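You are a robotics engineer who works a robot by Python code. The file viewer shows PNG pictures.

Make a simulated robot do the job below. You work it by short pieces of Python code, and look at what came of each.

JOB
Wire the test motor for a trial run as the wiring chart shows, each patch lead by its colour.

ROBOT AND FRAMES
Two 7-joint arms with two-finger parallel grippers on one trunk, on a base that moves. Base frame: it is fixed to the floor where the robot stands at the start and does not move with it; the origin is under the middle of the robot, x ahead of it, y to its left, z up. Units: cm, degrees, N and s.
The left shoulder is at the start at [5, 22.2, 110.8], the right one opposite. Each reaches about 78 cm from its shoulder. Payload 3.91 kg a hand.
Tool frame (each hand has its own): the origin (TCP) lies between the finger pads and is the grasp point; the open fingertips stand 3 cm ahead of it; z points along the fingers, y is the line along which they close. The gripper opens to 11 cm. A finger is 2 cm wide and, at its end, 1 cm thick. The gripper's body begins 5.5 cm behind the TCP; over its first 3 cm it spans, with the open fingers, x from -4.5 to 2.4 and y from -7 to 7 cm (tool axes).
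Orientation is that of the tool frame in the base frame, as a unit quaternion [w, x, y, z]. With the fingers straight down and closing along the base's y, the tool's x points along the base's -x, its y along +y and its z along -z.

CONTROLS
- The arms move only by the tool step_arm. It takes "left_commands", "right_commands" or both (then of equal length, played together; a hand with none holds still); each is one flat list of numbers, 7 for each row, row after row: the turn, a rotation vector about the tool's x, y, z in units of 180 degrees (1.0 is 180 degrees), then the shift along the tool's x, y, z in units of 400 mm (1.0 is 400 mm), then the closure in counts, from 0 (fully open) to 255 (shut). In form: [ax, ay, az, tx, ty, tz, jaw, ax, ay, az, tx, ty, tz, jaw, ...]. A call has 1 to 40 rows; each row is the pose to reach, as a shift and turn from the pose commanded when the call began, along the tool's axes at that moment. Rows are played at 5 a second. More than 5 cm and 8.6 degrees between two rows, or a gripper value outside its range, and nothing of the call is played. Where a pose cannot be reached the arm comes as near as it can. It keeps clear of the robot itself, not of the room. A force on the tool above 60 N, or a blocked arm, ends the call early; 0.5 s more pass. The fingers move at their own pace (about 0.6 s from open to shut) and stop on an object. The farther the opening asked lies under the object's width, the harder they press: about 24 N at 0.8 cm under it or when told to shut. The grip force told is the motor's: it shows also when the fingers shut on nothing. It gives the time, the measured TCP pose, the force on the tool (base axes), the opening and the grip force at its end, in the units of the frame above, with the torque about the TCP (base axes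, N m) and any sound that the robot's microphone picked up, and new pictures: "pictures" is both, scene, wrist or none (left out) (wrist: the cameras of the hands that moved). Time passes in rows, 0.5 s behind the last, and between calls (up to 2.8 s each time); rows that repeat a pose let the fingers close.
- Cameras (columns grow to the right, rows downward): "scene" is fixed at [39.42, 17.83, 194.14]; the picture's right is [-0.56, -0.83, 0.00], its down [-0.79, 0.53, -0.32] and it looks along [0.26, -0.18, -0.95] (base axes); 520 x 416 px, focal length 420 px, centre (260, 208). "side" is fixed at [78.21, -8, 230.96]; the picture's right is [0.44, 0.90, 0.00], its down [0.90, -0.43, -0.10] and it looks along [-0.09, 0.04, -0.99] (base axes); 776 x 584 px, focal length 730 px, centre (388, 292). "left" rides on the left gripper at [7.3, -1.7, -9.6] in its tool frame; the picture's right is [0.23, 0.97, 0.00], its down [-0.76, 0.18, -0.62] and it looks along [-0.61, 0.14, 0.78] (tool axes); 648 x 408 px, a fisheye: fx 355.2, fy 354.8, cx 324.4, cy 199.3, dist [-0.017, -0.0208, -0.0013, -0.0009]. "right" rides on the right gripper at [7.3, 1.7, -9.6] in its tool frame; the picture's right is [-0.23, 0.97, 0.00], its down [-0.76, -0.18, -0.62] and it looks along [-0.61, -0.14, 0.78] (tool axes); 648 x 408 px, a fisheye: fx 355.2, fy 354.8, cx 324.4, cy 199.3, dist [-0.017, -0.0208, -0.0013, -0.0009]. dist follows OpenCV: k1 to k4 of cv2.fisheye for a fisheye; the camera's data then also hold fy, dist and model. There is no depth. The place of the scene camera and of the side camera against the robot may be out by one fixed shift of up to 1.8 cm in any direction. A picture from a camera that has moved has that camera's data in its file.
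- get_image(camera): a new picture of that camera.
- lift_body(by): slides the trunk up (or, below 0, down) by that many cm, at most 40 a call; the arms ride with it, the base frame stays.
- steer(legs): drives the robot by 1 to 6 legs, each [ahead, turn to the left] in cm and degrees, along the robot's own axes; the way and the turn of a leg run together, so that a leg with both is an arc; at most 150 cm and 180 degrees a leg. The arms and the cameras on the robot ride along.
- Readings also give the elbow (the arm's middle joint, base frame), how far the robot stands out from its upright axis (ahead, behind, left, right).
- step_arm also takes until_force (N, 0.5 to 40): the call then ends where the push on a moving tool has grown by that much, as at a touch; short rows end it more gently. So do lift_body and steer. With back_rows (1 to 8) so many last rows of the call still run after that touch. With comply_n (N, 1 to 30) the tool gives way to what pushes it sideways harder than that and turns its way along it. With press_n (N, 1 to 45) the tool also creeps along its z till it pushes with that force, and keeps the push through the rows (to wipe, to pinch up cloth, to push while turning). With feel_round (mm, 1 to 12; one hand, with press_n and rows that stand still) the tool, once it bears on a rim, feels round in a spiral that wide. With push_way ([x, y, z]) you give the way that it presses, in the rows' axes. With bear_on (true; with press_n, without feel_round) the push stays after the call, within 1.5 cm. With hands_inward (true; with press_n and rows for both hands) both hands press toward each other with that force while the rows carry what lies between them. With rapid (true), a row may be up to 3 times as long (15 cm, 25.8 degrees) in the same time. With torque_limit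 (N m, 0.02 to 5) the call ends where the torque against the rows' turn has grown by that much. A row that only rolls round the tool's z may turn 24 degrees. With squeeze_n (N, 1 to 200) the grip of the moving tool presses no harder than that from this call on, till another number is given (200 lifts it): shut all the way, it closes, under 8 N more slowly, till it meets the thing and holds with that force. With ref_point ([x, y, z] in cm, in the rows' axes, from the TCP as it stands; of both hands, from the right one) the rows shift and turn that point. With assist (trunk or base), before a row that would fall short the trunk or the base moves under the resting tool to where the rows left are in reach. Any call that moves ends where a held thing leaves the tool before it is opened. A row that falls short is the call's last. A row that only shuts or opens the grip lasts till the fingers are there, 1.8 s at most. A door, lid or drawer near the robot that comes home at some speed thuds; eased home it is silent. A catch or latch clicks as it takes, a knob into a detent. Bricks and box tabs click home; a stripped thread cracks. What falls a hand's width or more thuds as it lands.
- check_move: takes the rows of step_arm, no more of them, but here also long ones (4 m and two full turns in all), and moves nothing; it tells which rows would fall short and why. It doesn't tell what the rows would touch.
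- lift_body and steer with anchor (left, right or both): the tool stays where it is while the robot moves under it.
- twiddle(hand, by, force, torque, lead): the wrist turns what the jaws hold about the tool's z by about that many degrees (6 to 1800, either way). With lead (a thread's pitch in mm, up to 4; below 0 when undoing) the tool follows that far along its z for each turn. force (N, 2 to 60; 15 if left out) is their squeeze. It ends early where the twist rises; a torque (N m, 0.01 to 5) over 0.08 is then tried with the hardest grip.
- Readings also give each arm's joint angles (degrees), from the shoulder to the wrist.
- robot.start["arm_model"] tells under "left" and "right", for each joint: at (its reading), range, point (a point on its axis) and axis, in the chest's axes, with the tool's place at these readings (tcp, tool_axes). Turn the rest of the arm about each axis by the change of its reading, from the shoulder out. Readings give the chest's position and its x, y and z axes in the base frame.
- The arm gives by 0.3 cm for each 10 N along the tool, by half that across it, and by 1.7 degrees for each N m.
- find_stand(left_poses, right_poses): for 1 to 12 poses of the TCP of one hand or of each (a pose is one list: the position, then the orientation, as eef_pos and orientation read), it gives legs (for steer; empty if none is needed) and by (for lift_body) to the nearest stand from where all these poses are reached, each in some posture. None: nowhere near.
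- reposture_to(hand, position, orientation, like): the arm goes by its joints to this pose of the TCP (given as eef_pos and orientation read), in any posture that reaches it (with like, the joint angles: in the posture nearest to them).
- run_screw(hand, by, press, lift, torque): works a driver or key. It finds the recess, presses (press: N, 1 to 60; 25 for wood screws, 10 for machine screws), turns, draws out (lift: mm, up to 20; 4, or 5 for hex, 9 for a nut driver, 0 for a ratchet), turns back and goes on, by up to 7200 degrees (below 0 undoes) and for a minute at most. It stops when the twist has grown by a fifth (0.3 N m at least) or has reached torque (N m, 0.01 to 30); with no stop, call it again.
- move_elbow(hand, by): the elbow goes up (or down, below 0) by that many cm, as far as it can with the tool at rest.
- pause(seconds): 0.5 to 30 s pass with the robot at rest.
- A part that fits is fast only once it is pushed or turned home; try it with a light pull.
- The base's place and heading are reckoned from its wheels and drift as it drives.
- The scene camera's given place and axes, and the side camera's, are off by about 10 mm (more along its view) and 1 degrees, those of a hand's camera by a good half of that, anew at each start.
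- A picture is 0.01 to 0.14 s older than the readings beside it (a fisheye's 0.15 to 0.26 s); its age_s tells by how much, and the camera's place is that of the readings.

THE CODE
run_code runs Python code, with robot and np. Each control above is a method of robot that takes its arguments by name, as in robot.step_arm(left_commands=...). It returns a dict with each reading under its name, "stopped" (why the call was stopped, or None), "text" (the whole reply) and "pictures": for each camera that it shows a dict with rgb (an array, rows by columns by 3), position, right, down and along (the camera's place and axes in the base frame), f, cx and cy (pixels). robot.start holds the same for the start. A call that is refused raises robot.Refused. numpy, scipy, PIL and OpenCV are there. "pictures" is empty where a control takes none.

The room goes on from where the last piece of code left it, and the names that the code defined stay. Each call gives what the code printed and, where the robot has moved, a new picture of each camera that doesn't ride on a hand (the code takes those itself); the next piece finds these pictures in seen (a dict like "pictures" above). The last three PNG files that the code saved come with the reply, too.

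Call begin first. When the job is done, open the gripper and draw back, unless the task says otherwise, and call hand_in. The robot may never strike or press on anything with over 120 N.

Request:
begin()

```text
The code runs in /workdir/runs/start0.
time: 0.0
left_eef_pos: [36.65, 16.93, 114.19]
left_orientation: [0.0, -0.001, 1.0, 0.0]
left_contact_force: [1.1, -0.2, 0.0]
left_moment: [-0.01, 0.04, 0.03]
left_gripper_width: 10.99
left_grasp_force: 0.1
left_joint angles: [111.9, 41.6, -72.9, 104.2, -64.1, 115.2, -109.0]
left_elbow: [26.73, 40.72, 120.32]
right_eef_pos: [37.05, -16.02, 113.05]
right_orientation: [0.001, 0.0, 1.0, 0.001]
right_contact_force: [0.4, -0.6, 1.0]
right_moment: [0.01, -0.02, 0.01]
right_gripper_width: 11.0
right_grasp_force: 0.2
right_joint angles: [108.7, 40.3, -71.0, 104.8, -66.2, 115.2, -107.7]
right_elbow: [27.4, -39.99, 119.28]
trunk travel left (down, up): [-35.0, 13.2]
robot x, y, heading: [0.23, 0.24, -0.1]
stands out: [41.5, 29.3, 47.3, 46.8]
chest position: [0.11, -0.04, 110.79]
chest axes: [[1.0, 0.0, 0.0], [0.0, 1.0, 0.0], [0.0, 0.0, 1.0]]
at 0 s; pictures: scene, side
```

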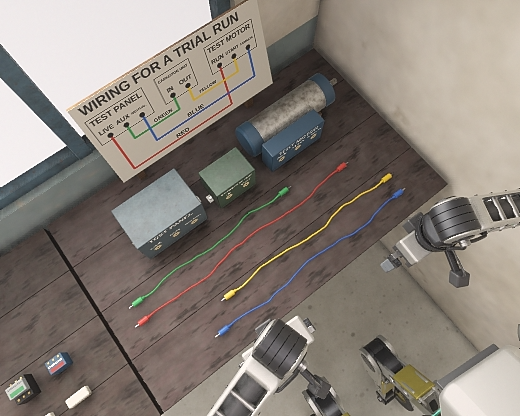

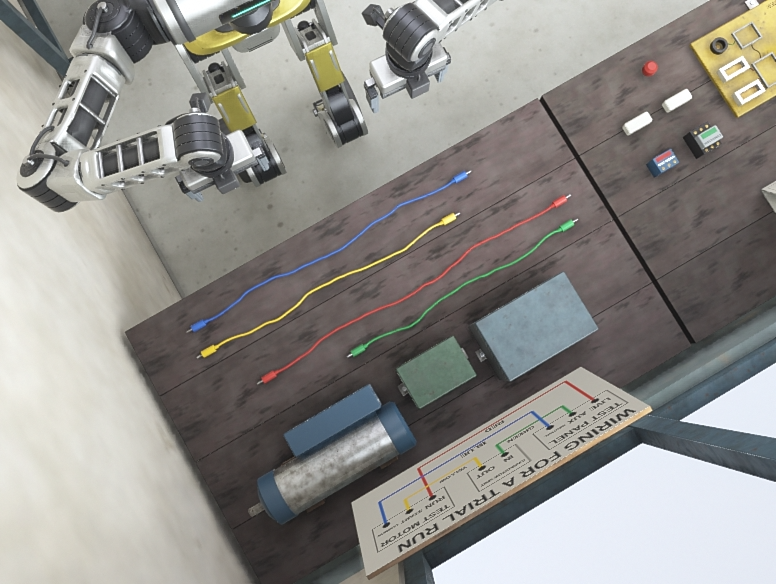

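```python
from PIL import Image
import cv2, json
print(robot.start.keys())
print(robot.start['arm_model'])
P=robot.start['pictures']
for k,v in P.items():
    print(k,{a:b for a,b in v.items() if a!='rgb'})
def save(im,name,box=None,s=1):
    a=im['rgb'] if isinstance(im,dict) else im
    I=Image.fromarray(np.asarray(a).astype(np.uint8))
    if box: I=I.crop(box)
    if s!=1: I=I.resize((int(I.width*s),int(I.height*s)),Image.BICUBIC)
    I.save(name)
save(P['scene'],'a.png',(60,0,360,270),4)
L=robot.get_image(camera='left'); R=robot.get_image(camera='right')
print(L.keys(), L['text'])
save(L['pictures']['left'],'l.png',None,2)
save(R['pictures']['right'],'r.png',None,2)
```

```text
dict_keys(['stopped', 'text', 'time', 'left_eef_pos', 'left_orientation', 'left_contact_force', 'left_moment', 'left_gripper_width', 'left_grasp_force', 'left_joint angles', 'left_elbow', 'right_eef_pos', 'right_orientation', 'right_contact_force', 'right_moment', 'right_gripper_width', 'right_grasp_force', 'right_joint angles', 'right_elbow', 'trunk travel left (down, up)', 'robot x, y, heading', 'stands out', 'chest position', 'chest axes', 'pictures', 'arm_model'])
{'left': {'at': [111.93, 41.65, -72.93, 104.17, -64.08, 115.16, -108.98], 'range': [[-66.0, 170.0], [-23.0, 147.0], [-147.0, 147.0], [2.0, 144.0], [-164.0, 164.0], [-115.0, 115.0], [-172.0, 172.0]], 'point': [[5.0, 15.78, 0.0], [5.0, 22.22, 0.0], [11.19, 28.16, 2.49], [26.59, 40.57, 9.32], [30.89, 33.63, 14.04], [36.67, 16.88, 22.38], [36.67, 16.88, 16.88]], 'axis': [[0.0, -1.0, 0.0], [-0.3735, 0.0, 0.9276], [-0.6932, -0.6646, -0.2791], [0.538, -0.2194, -0.8139], [-0.2954, 0.8553, -0.4258], [0.9452, 0.3264, -0.0001], [-0.0001, 0.0007, 1.0]], 'slides': [False, False, False, False, False, False, False], 'tcp': [36.67, 16.87, 3.38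], 'tool_axes': [[-1.0, -0.0012, -0.0001], [-0.0012, 1.0, -0.0007], [0.0001, -0.0007, -1.0]]}, 'right': {'at': [108.7, 40.3, -71.01, 104.78, -66.21, 115.16, -107.68], 'range': [[-66.0, 170.0], [-23.0, 147.0], [-147.0, 147.0], [2.0, 144.0], [-164.0, 164.0], [-115.0, 115.0], [-172.0, 172.0]], 'point': [[5.0, -15.78, 0.0], [5.0, -22.22, 0.0], [11.45, -28.0, 2.18], [27.45, -40.03, 8.29], [31.62, -32.97, 12.94], [37.01, -16.08, 21.26], [37.01, -16.08, 15.76]], 'axis': [[0.0, -1.0, 0.0], [0.3206, 0.0, -0.9472], [0.7224, -0.6468, 0.2445], [-0.5025, -0.2482, 0.8282], [0.275, 0.8623, 0.4253], [-0.9527, 0.3038, 0.0], [0.0, 0.0001, -1.0]], 'slides': [False, False, False, False, False, False, False], 'tcp': [37.01, -16.08, 2.26], 'tool_axes': [[-1.0, 0.0001, 0.0], [0.0001, 1.0, 0.0001], [0.0, 0.0001, -1.0]]}}
scene {'position': array([ 39.42,  17.83, 194.14]), 'right': array([-0.5604, -0.8282,  0.    ]), 'down': array([-0.786 ,  0.5319, -0.315 ]), 'along': array([ 0.2609, -0.1765, -0.9491]), 'f': 419.8, 'cx': 260.0, 'cy': 208.0, 'age_s': 0.08}
right {'position': array([ 29.74, -14.36, 122.61]), 'right': array([ 2.276e-01,  9.737e-01, -9.000e-04]), 'down': array([ 0.7613, -0.1774,  0.6237]), 'along': array([ 0.6071, -0.1427, -0.7817]), 'f': 355.2, 'cx': 324.4, 'cy': 199.3, 'fy': 354.8, 'dist': array([-0.017 , -0.0208, -0.0013, -0.0009]), 'model': 'fisheye', 'age_s': 0.225}
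left {'position': array([ 29.48,  15.32, 123.8 ]), 'right': array([-0.2285,  0.9736, -0.0019]), 'down': array([0.7615, 0.18  , 0.6226]), 'along': array([ 0.6065,  0.1408, -0.7825]), 'f': 355.2, 'cx': 324.4, 'cy': 199.3, 'fy': 354.8, 'dist': array([-0.017 , -0.0208, -0.0013, -0.0009]), 'model': 'fisheye', 'age_s': 0.237}
side {'position': array([ 78.21,  -8.  , 230.96]), 'right': array([0.4363, 0.8998, 0.    ]), 'down': array([ 0.8954, -0.4341, -0.0995]), 'along': array([-0.0895,  0.0434, -0.995 ]), 'f': 729.6, 'cx': 388.0, 'cy': 292.0, 'age_s': 0.072}
dict_keys(['stopped', 'text', 'taken', 'pictures']) taken
at 0 s; pictures: a.png, l.png, r.png
```

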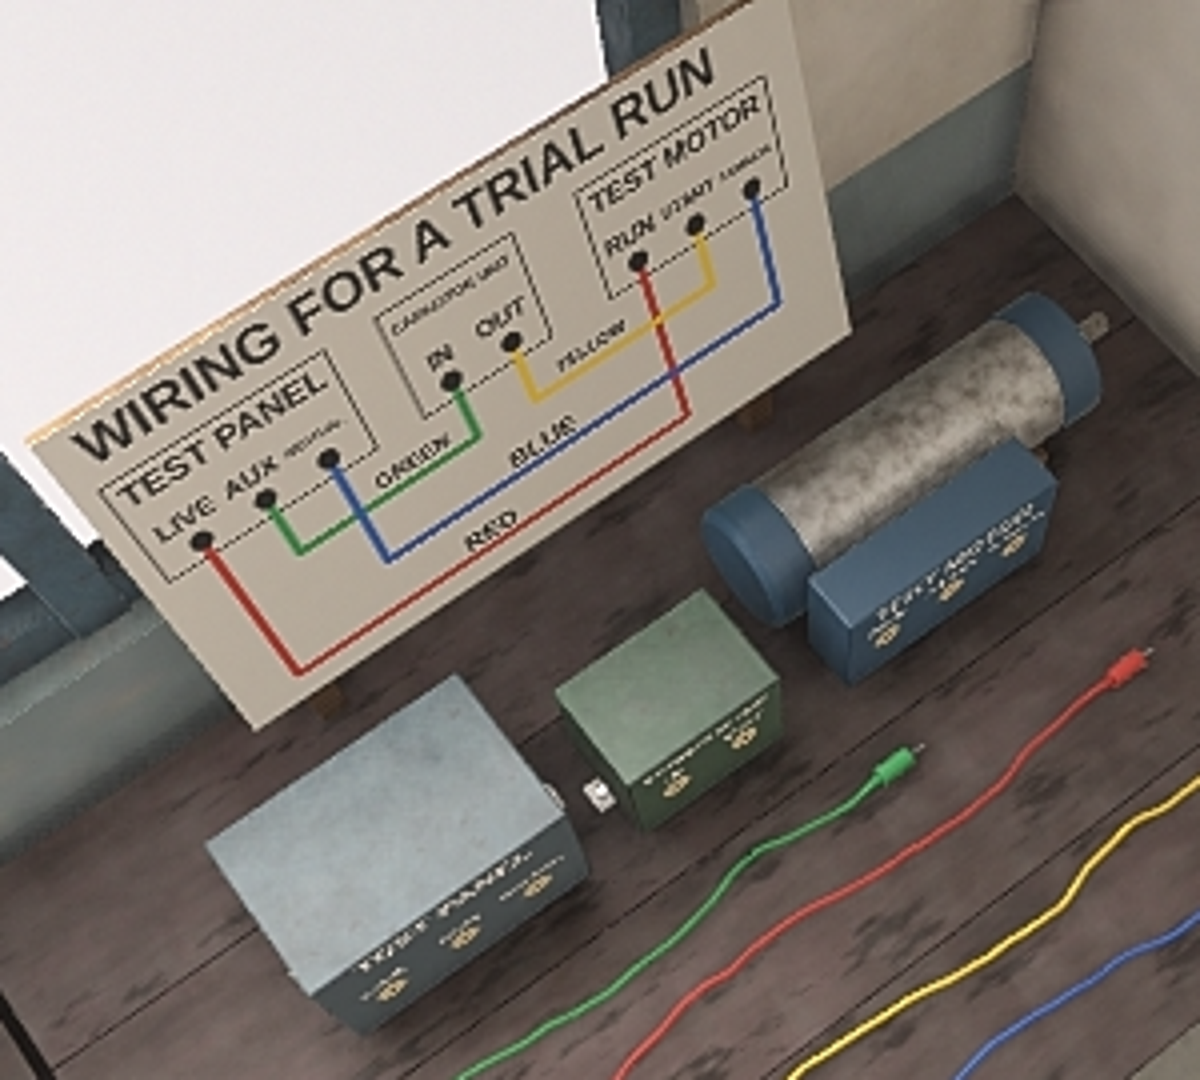

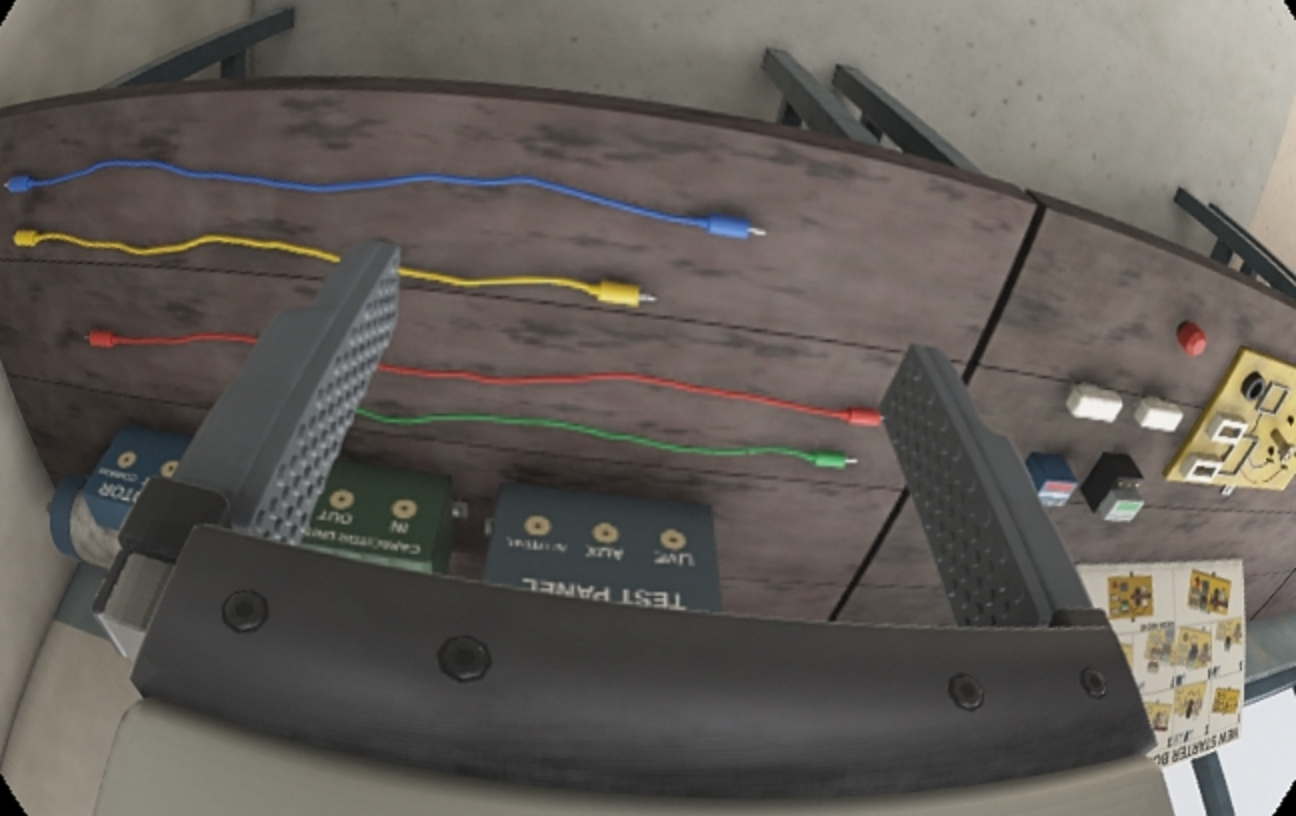

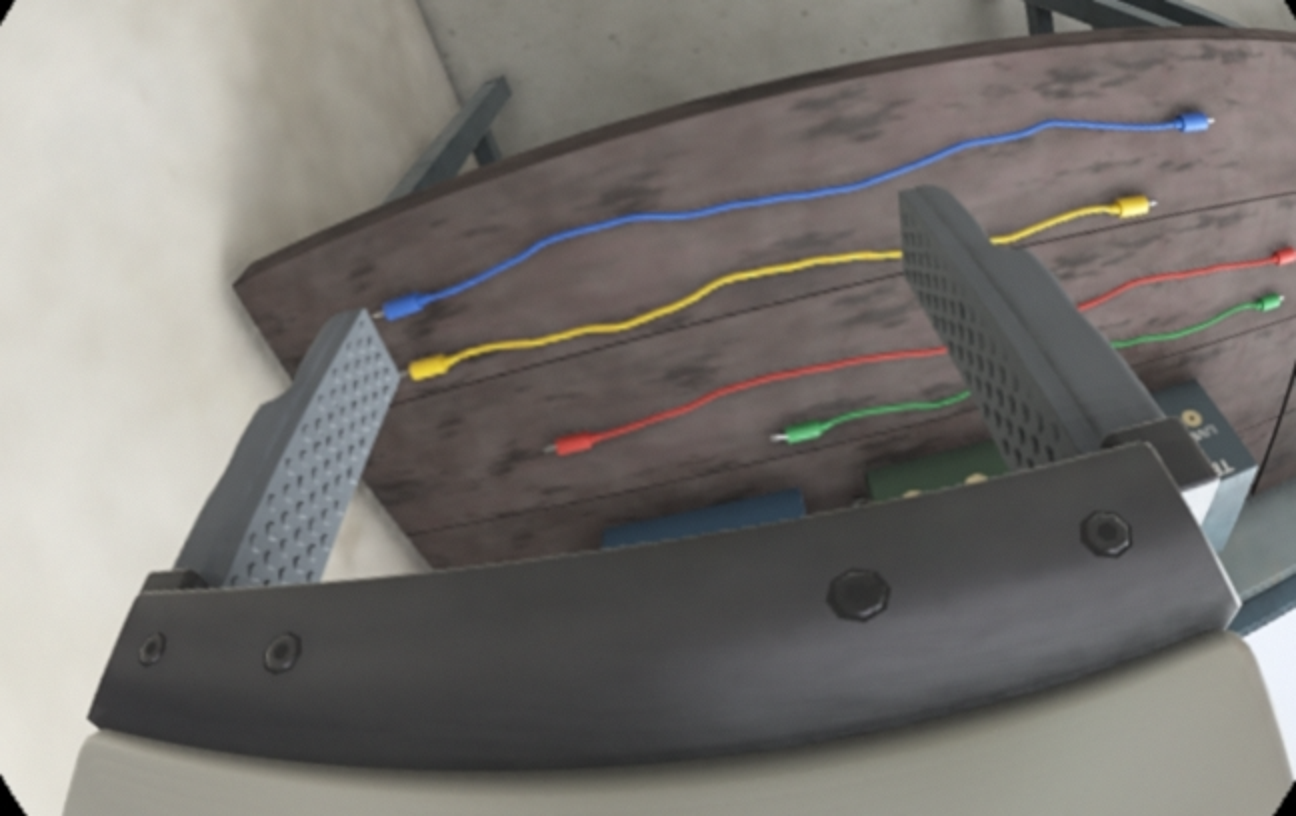

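```python
from scipy.spatial.transform import Rotation as Rot, Slerp
from scipy.optimize import least_squares
np.set_printoptions(precision=2,suppress=True,linewidth=150)
def camR(c):
    M=np.array([c['right'],c['down'],c['along']],float).T
    U,_,V=np.linalg.svd(M); return U@V
def ray(c,u,v):
    x=(u-c['cx'])/c['f']; y=(v-c['cy'])/c.get('fy',c['f'])
    if c.get('model')=='fisheye':
        k=c['dist']; td=np.hypot(x,y); t=td
        for _ in range(20):
            t=td/(1+k[0]*t**2+k[1]*t**4+k[2]*t**6+k[3]*t**8)
        d=np.array([x/td*np.sin(t),y/td*np.sin(t),np.cos(t)]) if td>1e-9 else np.array([0,0,1.])
    else:
        d=np.array([x,y,1.]); d/=np.linalg.norm(d)
    return np.array(c['position'],float),camR(c)@d
def proj(c,p):
    p=np.asarray(p,float); q=(p-np.array(c['position']))@camR(c)
    if c.get('model')=='fisheye':
        k=c['dist']; r=np.hypot(q[...,0],q[...,1]); t=np.arctan2(r,q[...,2])
        td=t*(1+k[0]*t**2+k[1]*t**4+k[2]*t**6+k[3]*t**8); s=td/np.maximum(r,1e-9)
        return np.stack([c['cx']+c['f']*q[...,0]*s,c['cy']+c['fy']*q[...,1]*s],-1)
    return np.stack([c['cx']+c['f']*q[...,0]/q[...,2],c['cy']+c['f']*q[...,1]/q[...,2]],-1)
def tri(obs):
    A=np.zeros((3,3));b=np.zeros(3)
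    for c,u,v in obs:
        o,d=ray(c,u,v); M=np.eye(3)-np.outer(d,d); A+=M;b+=M@o
    p=np.linalg.solve(A,b)
    return p,[np.round(proj(c,p)-[u,v],1).tolist() for c,u,v in obs]
def onz(c,u,v,z):
    o,d=ray(c,u,v); return o+d*(z-o[2])/d[2]
def onx(c,u,v,x):
    o,d=ray(c,u,v); return o+d*(x-o[0])/d[0]
L0=L['pictures']['left'];R0=R['pictures']['right'];S0=P['scene'];D0=P['side']
pl={'bL':[(S0,223,331),(D0,461,177),(L0,729/2,227/2),(R0,1194/2,123/2)],
'bR':[(S0,398,193),(D0,198,326),(L0,18/2,184/2),(R0,402/2,307/2)],
'yL':[(S0,229,295),(D0,449,218),(L0,619/2,293/2),(R0,1132/2,206/2)],
'yR':[(S0,386,178),(D0,208,351),(L0,26/2,238/2),(R0,429/2,368/2)],
'rL':[(S0,143,321),(D0,561,201),(L0,864/2,416/2),(R0,1286/2,257/2)],
'rR':[(S0,342,167),(D0,268,377),(L0,101/2,339/2),(R0,573/2,444/2)],
'gL':[(S0,138,302),(D0,568,226),(L0,830/2,459/2),(R0,1270/2,302/2)],
'gR':[(S0,283,191),(D0,358,351),(R0,804/2,433/2)],
'LIVE':[(S0,60+392/4,988/4),(L0,672/2,540/2),(R0,1192/2,417/2)],
'AUX':[(S0,60+466/4,937/4),(L0,604/2,533/2)],
'NEU':[(S0,60+538/4,885/4),(L0,537/2,526/2)],
'IN':[(S0,60+677/4,783/4),(L0,404/2,509/2)],
'OUT':[(S0,60+743/4,737/4),(L0,341/2,499/2)],
'COM':[(S0,60+1014/4,545/4),(L0,126/2,459/2)],
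}
for k,o in pl.items(): print(k,*tri(o))
save(D0,'a.png',(150,150,650,540),2.5)
```

```text
bL [48.06 24.39 78.66] [[-1.9, 2.4], [1.9, -6.4], [-6.4, -3.2], [-3.9, 7.7]]
bR [ 52.95 -40.35  76.96] [[-1.6, -0.7], [-0.0, -2.1], [2.0, -4.9], [-2.8, 6.7]]
yL [55.12 18.15 78.33] [[-2.4, 2.6], [2.3, -5.3], [-5.7, -3.6], [-4.8, 7.5]]
yR [ 58.81 -40.45  77.08] [[-1.8, -1.1], [0.9, -1.8], [1.1, -5.1], [-2.8, 5.5]]
rL [61.97 40.83 78.75] [[-2.5, 3.4], [0.4, -6.0], [-4.6, -1.2], [-3.5, 5.9]]
rR [ 69.19 -31.16  77.46] [[-3.1, -1.0], [1.5, -2.5], [-0.2, -5.4], [-4.1, 5.1]]
gL [67.27 39.76 78.64] [[-3.4, 3.2], [0.3, -6.6], [-4.9, -1.8], [-4.0, 6.1]]
gR [ 72.34 -11.79  77.05] [[-2.6, 1.0], [1.6, -3.4], [-7.5, 3.2]]
LIVE [75.17 27.37 83.56] [[-2.1, 5.0], [-3.7, -2.3], [-1.7, 5.7]]
AUX [76.07 21.22 83.74] [[-2.7, 2.4], [-5.5, -0.1]]
NEU [76.58 15.34 83.71] [[-3.0, 2.3], [-5.9, -0.5]]
IN [77.82  3.39 83.41] [[-3.3, 1.6], [-5.6, -1.3]]
OUT [78.19 -2.51 83.42] [[-3.0, 1.1], [-4.6, -1.5]]
COM [ 79.8  -27.45  83.7 ] [[-2.9, 0.1], [-3.2, -2.0]]
at 0 s; pictures: a.png
```

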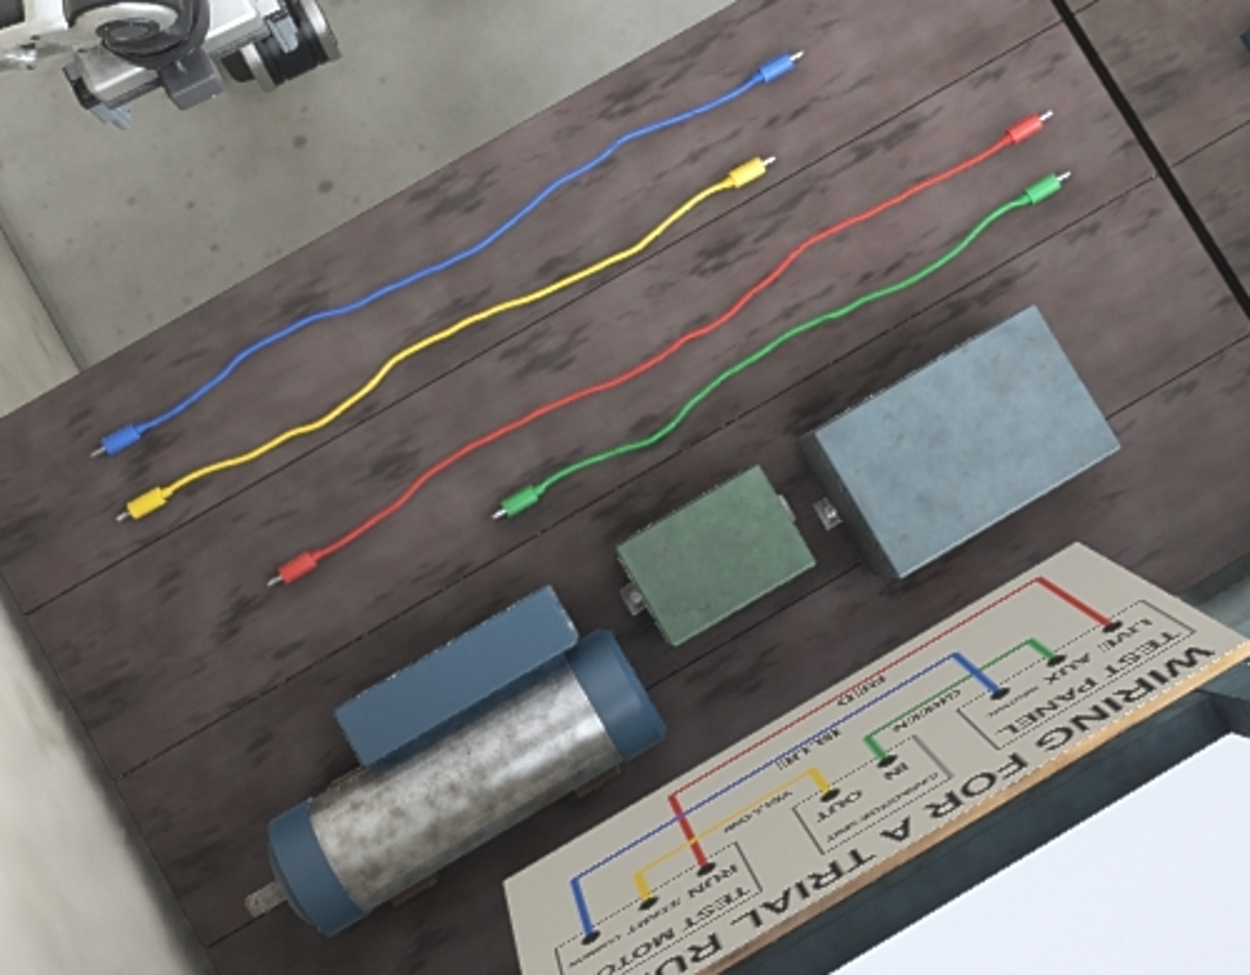

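```python
print('corner',tri([(S0,447,183),(D0,126,330),(R0,236/2,286/2)]))
print('corner2',tri([(D0,541,98),(L0,1033/2,203/2)]))
print('back corner',onz(S0,314,49,77))
print('wheel', onz(D0,355,140,10), onz(D0,275,178,10), onz(S0,368,343,10))
print('knee', onz(D0,335,85,35), onz(D0,335,85,50))
print('panel top',tri([(S0,60+208/4,846/4),(D0,150+1119/2.5,150+446/2.5)]),tri([(S0,60+312/4,996/4),(D0,150+1034/2.5,150+306/2.5)]),tri([(S0,60+565/4,814/4),(D0,150+815/2.5,150+433/2.5)]))
print('cap top',tri([(S0,60+628/4,785/4),(D0,150+759/2.5,150+466/2.5)]),tri([(S0,60+778/4,679/4),(D0,150+616/2.5,150+546/2.5)]))
print('mot top',tri([(S0,60+846/4,628/4),(D0,150+550/2.5,150+586/2.5)]),tri([(S0,60+1056/4,483/4),(D0,150+335/2.5,150+710/2.5)]))
def ori(theta,phi,flip=False):
    t=np.radians(theta);p=np.radians(phi)
    z=np.array([np.sin(t)*np.cos(p),np.sin(t)*np.sin(p),-np.cos(t)])
    y=np.array([-np.sin(p),np.cos(p),0.]); 
    if flip: y=-y
    return np.array([np.cross(y,z),y,z]).T
def q2R(q): return Rot.from_quat([q[1],q[2],q[3],q[0]]).as_matrix()
def R2q(R):
    q=Rot.from_matrix(R).as_quat(); return [float(q[3]),float(q[0]),float(q[1]),float(q[2])]
AM=robot.start['arm_model']
def fk(h,q,full=False):
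    m=AM[h]; Rm=np.eye(3); t=np.zeros(3); pts=[]
    for i in range(7):
        a=np.array(m['axis'][i]);a=a/np.linalg.norm(a);p=np.array(m['point'][i])
        pts.append(Rm@p+t)
        Ri=Rot.from_rotvec(a*np.radians(q[i]-m['at'][i])).as_matrix()
        t=t+Rm@(p-Ri@p); Rm=Rm@Ri
    out=(Rm@np.array(m['tcp'])+t, Rm@np.array(m['tool_axes']).T)
    return out+(pts,) if full else out
def ik(h,p,R,q0=None,w=0.002):
    m=AM[h]; rg=np.array(m['range']); 
    q0=np.clip(np.array(m['at'] if q0 is None else q0,float),rg[:,0]+3.1,rg[:,1]-3.1)
    def f(q):
        a,b=fk(h,q); return np.r_[a-p,20*Rot.from_matrix(b@R.T).as_rotvec(),w*(q-q0)]
    s=least_squares(f,q0,bounds=(rg[:,0]+3,rg[:,1]-3),max_nfev=60)
    return s.x,np.linalg.norm(s.fun[:6])
picks={'bL':(48,24.4,100),'bR':(53,-40.4,-85),'yL':(55,18,95),'yR':(58.8,-40.5,-85),'rL':(62,41,95),'rR':(69,-31,-85),'gL':(67,40,95),'gR':(72.3,-12,-85)}
for dx,cz in [(15,100),(15,108),(22,108)]:
  print('stand',dx,cz)
  ch=np.array([dx,0,cz])
  for k,(x,y,ph) in picks.items():
    s=k
    for h in ['left','right']:
        R_=ori(32,ph); p=np.array([x,y,77.8])-2.2*R_[:,2]
        q,e=ik(h,p-ch,R_); s+=f' | {h} e={e:.1f} {np.round(q).astype(int)}'
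    print(s)
  for y in [27,15,3,-3,-15,-27]:
    s=str(y)
    for h in ['left','right']:
        R_=ori(32,5); p=np.array([76-0.085*y,y,83.5])-2.2*R_[:,2]
        q,e=ik(h,p-ch,R_); s+=f' | {h} e={e:.1f} {np.round(q).astype(int)}'
    print(s)
```

```text
corner (array([ 46.85, -55.67,  74.54]), [[-1.6, 1.3], [-2.0, 0.1], [-0.7, 1.4]])
corner2 (array([40.27, 47.81, 76.89]), [[1.3, -2.6], [-3.6, 0.3]])
back corner [108.1  -50.57  77.  ]
wheel [11.13 13.12 10.  ] [ 11.21 -14.35  10.  ] [ 15.57 -20.48  10.  ]
knee [ 2.16 12.51 35.  ] [ 7.98 10.94 50.  ]
panel top (array([89.49, 31.41, 89.06]), [[-1.5, 0.2], [-2.0, 0.2]]) (array([76.86, 30.6 , 88.83]), [[-1.3, 0.2], [-1.7, 0.1]]) (array([78.27, 10.7 , 88.91]), [[-1.1, 0.0], [-1.5, -0.1]])
cap top (array([78.65,  5.87, 86.22]), [[-1.2, 0.0], [-1.6, -0.1]]) (array([79.39, -7.03, 86.31]), [[-1.0, -0.0], [-1.4, -0.2]])
mot top (array([ 79.91, -13.1 ,  86.48]), [[-1.1, -0.0], [-1.6, -0.3]]) (array([ 81.19, -32.54,  85.79]), [[-1.3, -0.0], [-1.9, -0.5]])
stand 15 100
bL | left e=0.0 [  93   43 -103  123  -93  112    0] | right e=3.1 [ 101  -11 -109   92  -90   36 -169]
bR | left e=8.9 [  79  -20  -92   68 -109   42 -169] | right e=0.0 [  85   70  -93  119 -119  106  -48]
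yL | left e=0.0 [  92   27 -100  104  -95  112   -9] | right e=4.1 [ 105   -1 -115   95  -90   31 -169]
yR | left e=10.3 [  81  -20  -94   63 -108   39 -169] | right e=0.0 [  86   62  -93  105 -119  104  -53]
rL | left e=0.0 [  90   54  -98   91 -114  104  -49] | right e=12.9 [  85  -20 -100   62 -109   32 -169]
rR | left e=9.0 [  91  -20 -108   54  -95   34 -169] | right e=0.0 [  90   35  -98   77 -114  102  -54]
gL | left e=0.0 [  91   45 -100   76 -113  100  -54] | right e=14.2 [  86  -20 -102   58 -108   29 -169]
gR | left e=8.3 [ 105    2 -125   79  -90   23 -169] | right e=0.0 [  91   -1 -103   44 -104  102  -51]
27 | left e=0.0 [  92   51  -90   94 -113   70 -128] | right e=7.8 [  90  -20  -90   50 -121   63 -111]
15 | left e=0.0 [  94   33  -93   90 -115   75 -114] | right e=0.2 [  92  -20  -90   40 -115   73 -121]
3 | left e=0.0 [  96   12  -97   75 -113   75 -108] | right e=0.0 [  95    5  -95   68 -112   72 -117]
-3 | left e=0.0 [  97    0  -99   62 -110   74 -108] | right e=0.0 [  94   15  -93   76 -113   72 -120]
-15 | left e=2.5 [  91  -20  -90   38 -118   72 -114] | right e=0.0 [  92   33  -90   83 -112   69 -131]
-27 | left e=10.6 [  89  -20  -90   45 -122   60 -107] | right e=0.0 [  90   46  -87   80 -107   65 -148]
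stand 15 108
bL | left e=0.0 [  76   42  -99  118 -109  111   -1] | right e=2.7 [  99  -17 -123   86  -90   22 -169]
bR | left e=9.4 [  67  -20  -95   65 -121   39 -169] | right e=0.0 [  75   67  -97  115 -127   97  -43]
yL | left e=0.0 [  80   26 -101   99 -107  108  -10] | right e=3.5 [ 102   -8 -129   90  -90   16 -169]
yR | left e=10.9 [  71  -20  -97   60 -118   35 -169] | right e=0.0 [  77   59  -97  101 -125   95  -49]
rL | left e=0.0 [  81   52 -100   87 -118   95  -46] | right e=13.5 [  75  -20 -103   59 -117   28 -169]
rR | left e=9.4 [  82  -20 -112   51 -102   28 -169] | right e=0.0 [  82   32 -100   72 -118   94  -51]
gL | left e=0.0 [  83   42 -102   71 -116   92  -52] | right e=14.8 [  77  -20 -106   55 -116   25 -169]
gR | left e=7.8 [  99   -4 -136   73  -90   12 -169] | right e=0.0 [  82   -5 -106   36 -107   94  -51]
27 | left e=0.0 [  84   51  -94   93 -121   62 -123] | right e=8.1 [  79  -20  -90   49 -131   59 -110]
15 | left e=0.0 [  86   33  -96   88 -123   68 -110] | right e=0.4 [  81  -20  -90   39 -125   67 -119]
3 | left e=0.0 [  88   11 -100   73 -120   69 -104] | right e=0.0 [  87    4  -99   67 -119   65 -113]
-3 | left e=0.0 [  89   -1 -102   61 -116   68 -104] | right e=0.0 [  86   14  -97   74 -120   65 -116]
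-15 | left e=2.7 [  81  -20  -90   37 -127   66 -112] | right e=0.0 [  84   32  -93   82 -119   61 -127]
-27 | left e=10.9 [  79  -20  -90   44 -131   56 -105] | right e=0.0 [  83   45  -91   78 -112   56 -145]
stand 22 108
bL | left e=0.0 [  74   44 -103  132 -109  112   12] | right e=0.1 [  96  -18 -118   91  -91   29 -169]
bR | left e=8.5 [  60  -20  -91   72 -127   45 -169] | right e=0.0 [  73   77 -100  129 -130   98  -37]
yL | left e=0.0 [  77   29 -101  115 -106  112    3] | right e=0.8 [ 101   -7 -125   96  -90   21 -169]
yR | left e=9.2 [  66  -20  -94   66 -122   40 -169] | right e=0.0 [  75   69  -97  117 -127   97  -42]
rL | left e=0.0 [  79   62  -99  105 -121   98  -39] | right e=11.3 [  72  -20 -100   65 -119   33 -169]
rR | left e=6.2 [  82  -20 -110   58 -102   34 -169] | right e=0.0 [  79   43  -98   94 -121  100  -41]
gL | left e=0.0 [  80   54 -100   93 -119   96  -42] | right e=12.1 [  75  -20 -103   61 -116   30 -169]
gR | left e=5.0 [ 101   -1 -132   83  -90   15 -169] | right e=0.0 [  82    8 -102   68 -110  102  -33]
27 | left e=0.0 [  83   60  -94  111 -126   66 -115] | right e=6.2 [  78  -20  -90   59 -133   68 -102]
15 | left e=0.0 [  84   40  -95  107 -129   75 -101] | right e=0.0 [  89  -14 -102   64 -118   71  -99]
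3 | left e=0.0 [  87   17  -99   93 -126   78  -92] | right e=0.0 [  86   10  -98   87 -125   74 -100]
-3 | left e=0.0 [  89    6 -101   82 -123   77  -91] | right e=0.0 [  85   21  -96   94 -127   73 -104]
-15 | left e=0.0 [  82  -20  -92   49 -128   78 -101] | right e=0.0 [  82   41  -92  102 -126   68 -116]
-27 | left e=8.6 [  79  -20  -90   53 -133   65  -98] | right e=0.0 [  81   57  -90   99 -119   59 -135]
at 0 s; pictures: none, as the robot has not moved
```

```python
r=robot.steer(legs=[[0,15],[19,0],[0,-10]])
print(r['text'])
ST=r
```

```text
time: 3.4
left_eef_pos: [53.54, 25.01, 114.3]
left_orientation: [-0.001, -0.045, 0.999, 0.0]
left_contact_force: [-0.3, -0.1, -0.8]
left_moment: [0.04, 0.01, 0.05]
left_gripper_width: 10.99
left_grasp_force: 0.1
left_joint angles: [111.9, 41.6, -72.9, 104.1, -64.1, 115.2, -109.0]
left_elbow: [41.21, 47.63, 120.1]
right_eef_pos: [56.72, -7.76, 113.02]
right_orientation: [0.0, -0.044, 0.999, 0.0]
right_contact_force: [-0.9, -0.5, 0.3]
right_moment: [0.01, 0.01, 0.03]
right_gripper_width: 11.0
right_grasp_force: 0.0
right_joint angles: [108.6, 40.2, -70.9, 104.7, -66.3, 115.2, -107.7]
right_elbow: [49.41, -32.09, 119.16]
trunk travel left (down, up): [-35.0, 13.2]
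robot x, y, heading: [18.06, 4.85, 5.2]
stands out: [41.5, 29.3, 47.3, 46.8]
chest position: [18.47, 5.01, 110.75]
chest axes: [[0.996, 0.0898, 0.0], [-0.0898, 0.996, 0.0001], [0.0, -0.0001, 1.0]]
at 3 s; pictures: scene, side
```

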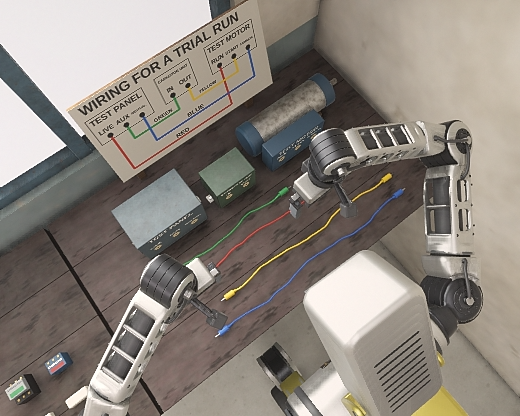

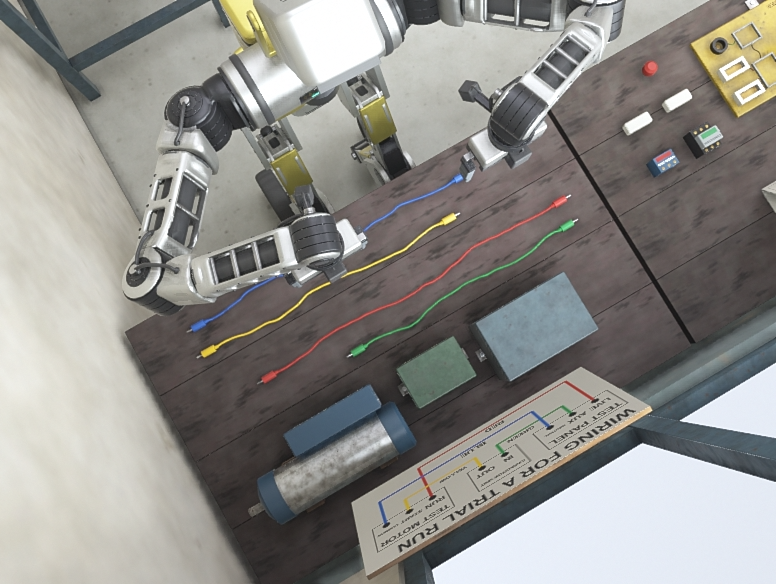

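```python
JAW={'left':0,'right':0}
def upd(r):
    global ST
    if 'left_eef_pos' in r or 'right_eef_pos' in r:
        ST={**ST,**r}
    return r
def pose(h): return np.array(ST[h+'_eef_pos'],float), q2R(ST[h+'_orientation'])
def w2c(w): return float(np.clip(255*(1-w/11.0),0,255))
def mkrows(h,wps,step=2.5,ang=6.0,n=None):
    p0,R0=pose(h); out=[]; pa,Ra=p0,R0
    for p,R in wps:
        p=np.array(p,float)
        rv=Rot.from_matrix(Ra.T@R).as_rotvec()
        k=n or int(max(1,np.ceil(np.linalg.norm(p-pa)/step),np.ceil(np.degrees(np.linalg.norm(rv))/ang)))
        for i in range(1,k+1):
            s=i/k; out.append((pa+(p-pa)*s, Ra@Rot.from_rotvec(rv*s).as_matrix()))
        pa,Ra=p,R
    return out
def enc(h,rows,ref=None):
    p0,R0=ref or pose(h); f=[]
    for p,R in rows:
        f+=list(Rot.from_matrix(R0.T@R).as_rotvec()/np.pi)+list(R0.T@(p-p0)/40.)+[JAW[h]]
    return [float(x) for x in f]
def brief(r,hs=('left','right')):
    for h in hs:
        print(h[0],'t',r.get('time'),'pos',r.get(h+'_eef_pos'),'F',r.get(h+'_contact_force'),'M',r.get(h+'_moment'),'w',r.get(h+'_gripper_width'),'g',r.get(h+'_grasp_force'),'q',r.get(h+'_joint angles'),'elb',r.get(h+'_elbow'))
    if r.get('stopped'): print('STOPPED',r['stopped'])
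    known=('time','left_','right_','trunk travel','robot x','stands out','chest ')
    ex=[l for l in r['text'].split('\n') if not l.startswith(known)]
    if ex: print('  >>',' | '.join(ex))
def move(d,step=2.5,ang=6.0,hold=1,quiet=False,**kw):
    rows={h:mkrows(h,w if isinstance(w,list) else [w],step,ang) for h,w in d.items()}
    N=max(len(v) for v in rows.values())+hold
    for h in rows: rows[h]=rows[h]+[rows[h][-1]]*(N-len(rows[h]))
    for i in range(0,N,40):
        r=upd(robot.step_arm(**{h+'_commands':enc(h,v[i:i+40]) for h,v in rows.items()},**kw))
        if r['stopped']: break
    if not quiet or r['stopped']:
        brief(r,list(d))
    for h in d:
        p,R=pose(h); pt,Rt=rows[h][-1]
        e=np.linalg.norm(p-pt); a=np.degrees(Rot.from_matrix(R.T@Rt).magnitude())
        if e>0.2 or a>0.8 or not quiet: print('  err',h,p-pt,round(a,2))
    return r
def check(h,wps):
    rows=mkrows(h,wps if isinstance(wps,list) else [wps],4.5,8)
    c=robot.check_move(**{h+'_commands':enc(h,rows[:40])}); print(c['text'])
SHOTS=[]
def shot(h,name=None,s=2):
    c=robot.get_image(camera=h)['pictures'][h]
    if h in('left','right'): c['tcp']=pose(h); c['hand']=h; c['w']=ST[h+'_gripper_width']
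    c['id']=len(SHOTS); SHOTS.append(c)
    if name: save(c,name,None,s)
    return c
tl=([63,21,97],ori(35,5)); tr=([65,-17,97],ori(35,5))
check('left',tl);check('right',tr)
r=move({'left':tl,'right':tr})
robot.pause(seconds=0.5)
a=shot('left','l.png');b=shot('right','r.png')
print(r['chest position'])
```

```text
every row is in reach
every row is in reach
l t 5.9 pos [62.87, 20.91, 96.94] F [0.6, -0.4, 0.1] M [0.01, 0.03, 0.03] w 10.99 g 0.0 q [98.9, 41.0, -95.6, 122.9, -119.2, 82.0, -94.9] elb [43.26, 47.73, 114.02]
r t 5.9 pos [65.11, -17.12, 97.07] F [0.1, -0.1, -0.4] M [0.03, 0.02, -0.01] w 11.0 g 0.0 q [92.3, 70.4, -87.8, 128.7, -117.0, 74.9, -118.3] elb [39.54, -43.08, 111.1]
  >> left joints allow a turn about the tool's z of: [80.0, -300.0] | right joints allow a turn about the tool's z of: [290.0, -50.0]
  err left [-0.13 -0.09 -0.06] 0.38
  err right [ 0.11 -0.12  0.07] 0.27
[18.45, 4.91, 110.63]
at 6 s; pictures: scene, side, l.png, r.png
```

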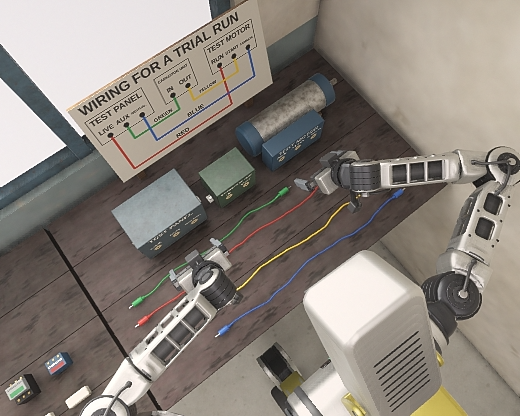

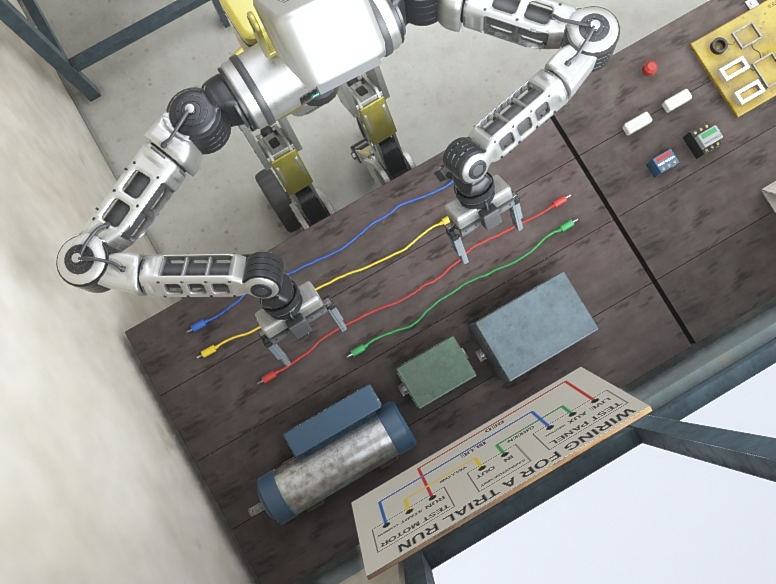

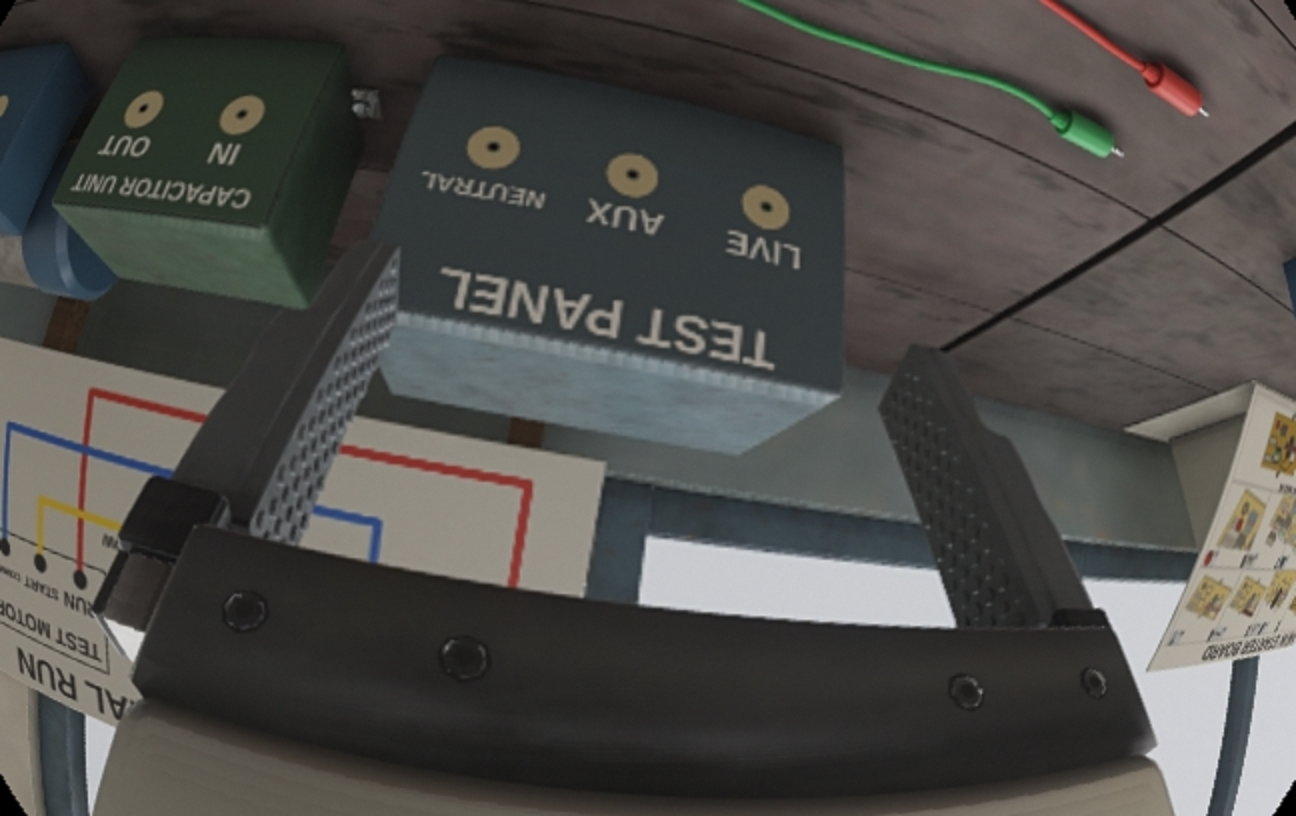

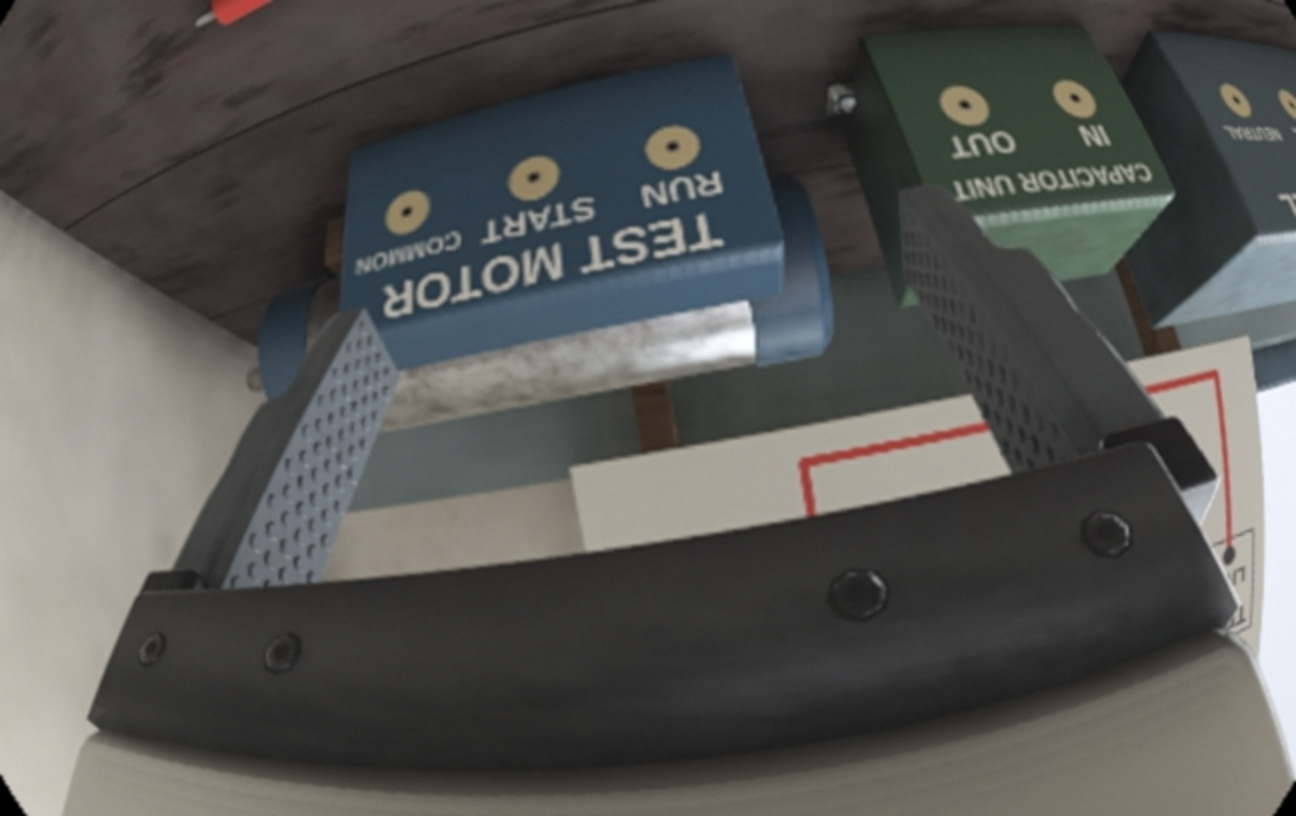

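```python
# keep the commanded pose by bookkeeping
CMD={h:pose(h) for h in ('left','right')}
def meas(h): return np.array(ST[h+'_eef_pos'],float), q2R(ST[h+'_orientation'])
def pose(h): return CMD[h]
LOG={'left':[],'right':[]}
def move(d,step=2.5,ang=6.0,hold=1,quiet=False,**kw):
    rows={h:mkrows(h,w if isinstance(w,list) else [w],step,ang) for h,w in d.items()}
    N=max(len(v) for v in rows.values())+hold
    for h in rows: rows[h]=rows[h]+[rows[h][-1]]*(N-len(rows[h]))
    for i in range(0,N,40):
        r=upd(robot.step_arm(**{h+'_commands':enc(h,v[i:i+40]) for h,v in rows.items()},**kw))
        special=r['stopped'] or kw.get('press_n') or kw.get('comply_n')
        for h,v in rows.items():
            CMD[h]=meas(h) if special else v[i:i+40][-1]
        if r['stopped']: break
    if not quiet or r['stopped']: brief(r,list(d))
    for h in d:
        p,R=meas(h); pt,Rt=rows[h][-1]
        rv=np.degrees(Rot.from_matrix(Rt.T@R).as_rotvec())
        LOG[h].append((p-pt,rv,bool(special)))
        if np.linalg.norm(p-pt)>0.4 or np.linalg.norm(rv)>1.2 or not quiet: print('  err',h,p-pt,rv)
    return r
def shot(h,name=None,s=2):
    c=robot.get_image(camera=h)['pictures'][h]
    if h in('left','right'): c['tcp']=meas(h); c['cmd']=CMD[h]; c['hand']=h; c['w']=ST[h+'_gripper_width']
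    c['id']=len(SHOTS); SHOTS.append(c)
    if name: save(c,name,None,s)
    return c
for c in SHOTS: c['cmd']=c['tcp']
def ori3(t,p,roll): # roll about the heading direction
    return Rot.from_rotvec(np.radians(roll)*np.array([np.cos(np.radians(p)),np.sin(np.radians(p)),0])).as_matrix()@ori(t,p)
PL=[([66,21,90],35,5,0),([69,21,86],35,5,0),([66,18,89],30,-25,0),([66,16,90],35,-10,-20),([68,22,93],15,5,0),([65,24,90],35,30,0),([66,24,92],45,5,20),([66,14,88],35,5,0)]
PR=[([68,-19,90],35,5,0),([71,-19,86],35,5,0),([68,-19,89],30,-15,0),([68,-21,90],35,5,-15),([70,-18,93],15,5,0),([68,-15,90],35,35,0),([68,-13,92],45,15,20),([69,-9,88],35,5,0)]
for pl_,pr_ in zip(PL,PR):
    r=move({'left':(pl_[0],ori3(*pl_[1:])),'right':(pr_[0],ori3(*pr_[1:]))},hold=3,quiet=True)
    shot('left');shot('right')
    print(r['time'],r['chest position'],LOG['left'][-1][:2],LOG['right'][-1][:2],r['right_elbow'])
def sheet(cs,name,cols=3,s=0.75):
    W,H=int(648*s),int(408*s); I=Image.new('RGB',(W*cols,H*((len(cs)+cols-1)//cols)))
    for i,c in enumerate(cs): I.paste(Image.fromarray(c['rgb']).resize((W,H)),((i%cols)*W,(i//cols)*H))
    I.save(name)
sheet(SHOTS[0::2],'l.png');sheet(SHOTS[1::2],'r.png')
for c in SHOTS[:6]:
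    p,R=c['tcp']; print(R.T@(c['position']-p), np.degrees(Rot.from_matrix(R.T@camR(c)).as_rotvec()))
```

```text
7.8 [18.45, 4.92, 110.63] (array([-0.07,  0.31, -0.18]), array([-0.08, -0.07,  0.46])) (array([ 0.04,  0.16, -0.24]), array([0.14, 0.06, 0.03])) [40.23, -42.71, 109.17]
8.9 [18.37, 4.99, 110.49] (array([-0.03,  0.17, -0.09]), array([-0.08, -0.07,  0.46])) (array([-0.26,  0.19, -0.01]), array([0.14, 0.06, 0.03])) [41.99, -41.4, 108.05]
10.8 [18.37, 4.99, 110.49] (array([0.15, 0.06, 0.02]), array([-0.36, -0.07,  0.09])) (array([-0.13,  0.09,  0.11]), array([-0.01, -0.04, -0.13])) [43.03, -40.68, 108.38]
12.5 [18.4, 4.97, 110.6] (array([-0.02,  0.11, -0.11]), array([-0.06,  0.12,  0.13])) (array([-0.11,  0.05,  0.05]), array([ 0.05,  0.03, -0.08])) [41.38, -41.96, 109.56]
14.4 [18.41, 4.97, 110.6] (array([ 0.09,  0.15, -0.1 ]), array([-0.35, -0.09,  0.19])) (array([-0.17,  0.3 ,  0.05]), array([-0.01, -0.08,  0.14])) [45.04, -39.17, 110.87]
16.3 [18.41, 4.96, 110.6] (array([0.1 , 0.11, 0.02]), array([ 0.19, -0.28,  0.41])) (array([-0.08,  0.18,  0.  ]), array([0.23, 0.3 , 0.07])) [39.98, -42.65, 108.78]
18.2 [18.53, 4.95, 111.19] (array([0.04, 0.14, 0.13]), array([-0.48, -0.23,  0.19])) (array([-0.04,  0.22, -0.01]), array([ 0.35, -0.1 , -0.17])) [38.87, -43.36, 108.38]
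19.9 [18.54, 4.94, 111.19] (array([0.14, 0.26, 0.04]), array([ 0.04, -0.06,  0.06])) (array([-0.03,  0.16, -0.06]), array([-0.07, -0.06,  0.1 ])) [46.94, -36.32, 106.34]
[ 7.37 -1.68 -9.6 ] [-32.36 -25.85  73.75]
[ 7.24  1.86 -9.58] [-27.38 -34.49  98.7 ]
[ 7.23 -1.79 -9.67] [-32.37 -25.81  73.79]
[ 7.25  1.67 -9.65] [-27.44 -34.5   98.77]
[ 7.28 -1.74 -9.58] [-32.51 -25.68  73.74]
[ 7.22  1.7  -9.38] [-27.41 -34.56  98.68]
at 20 s; pictures: scene, side, l.png, r.png
```

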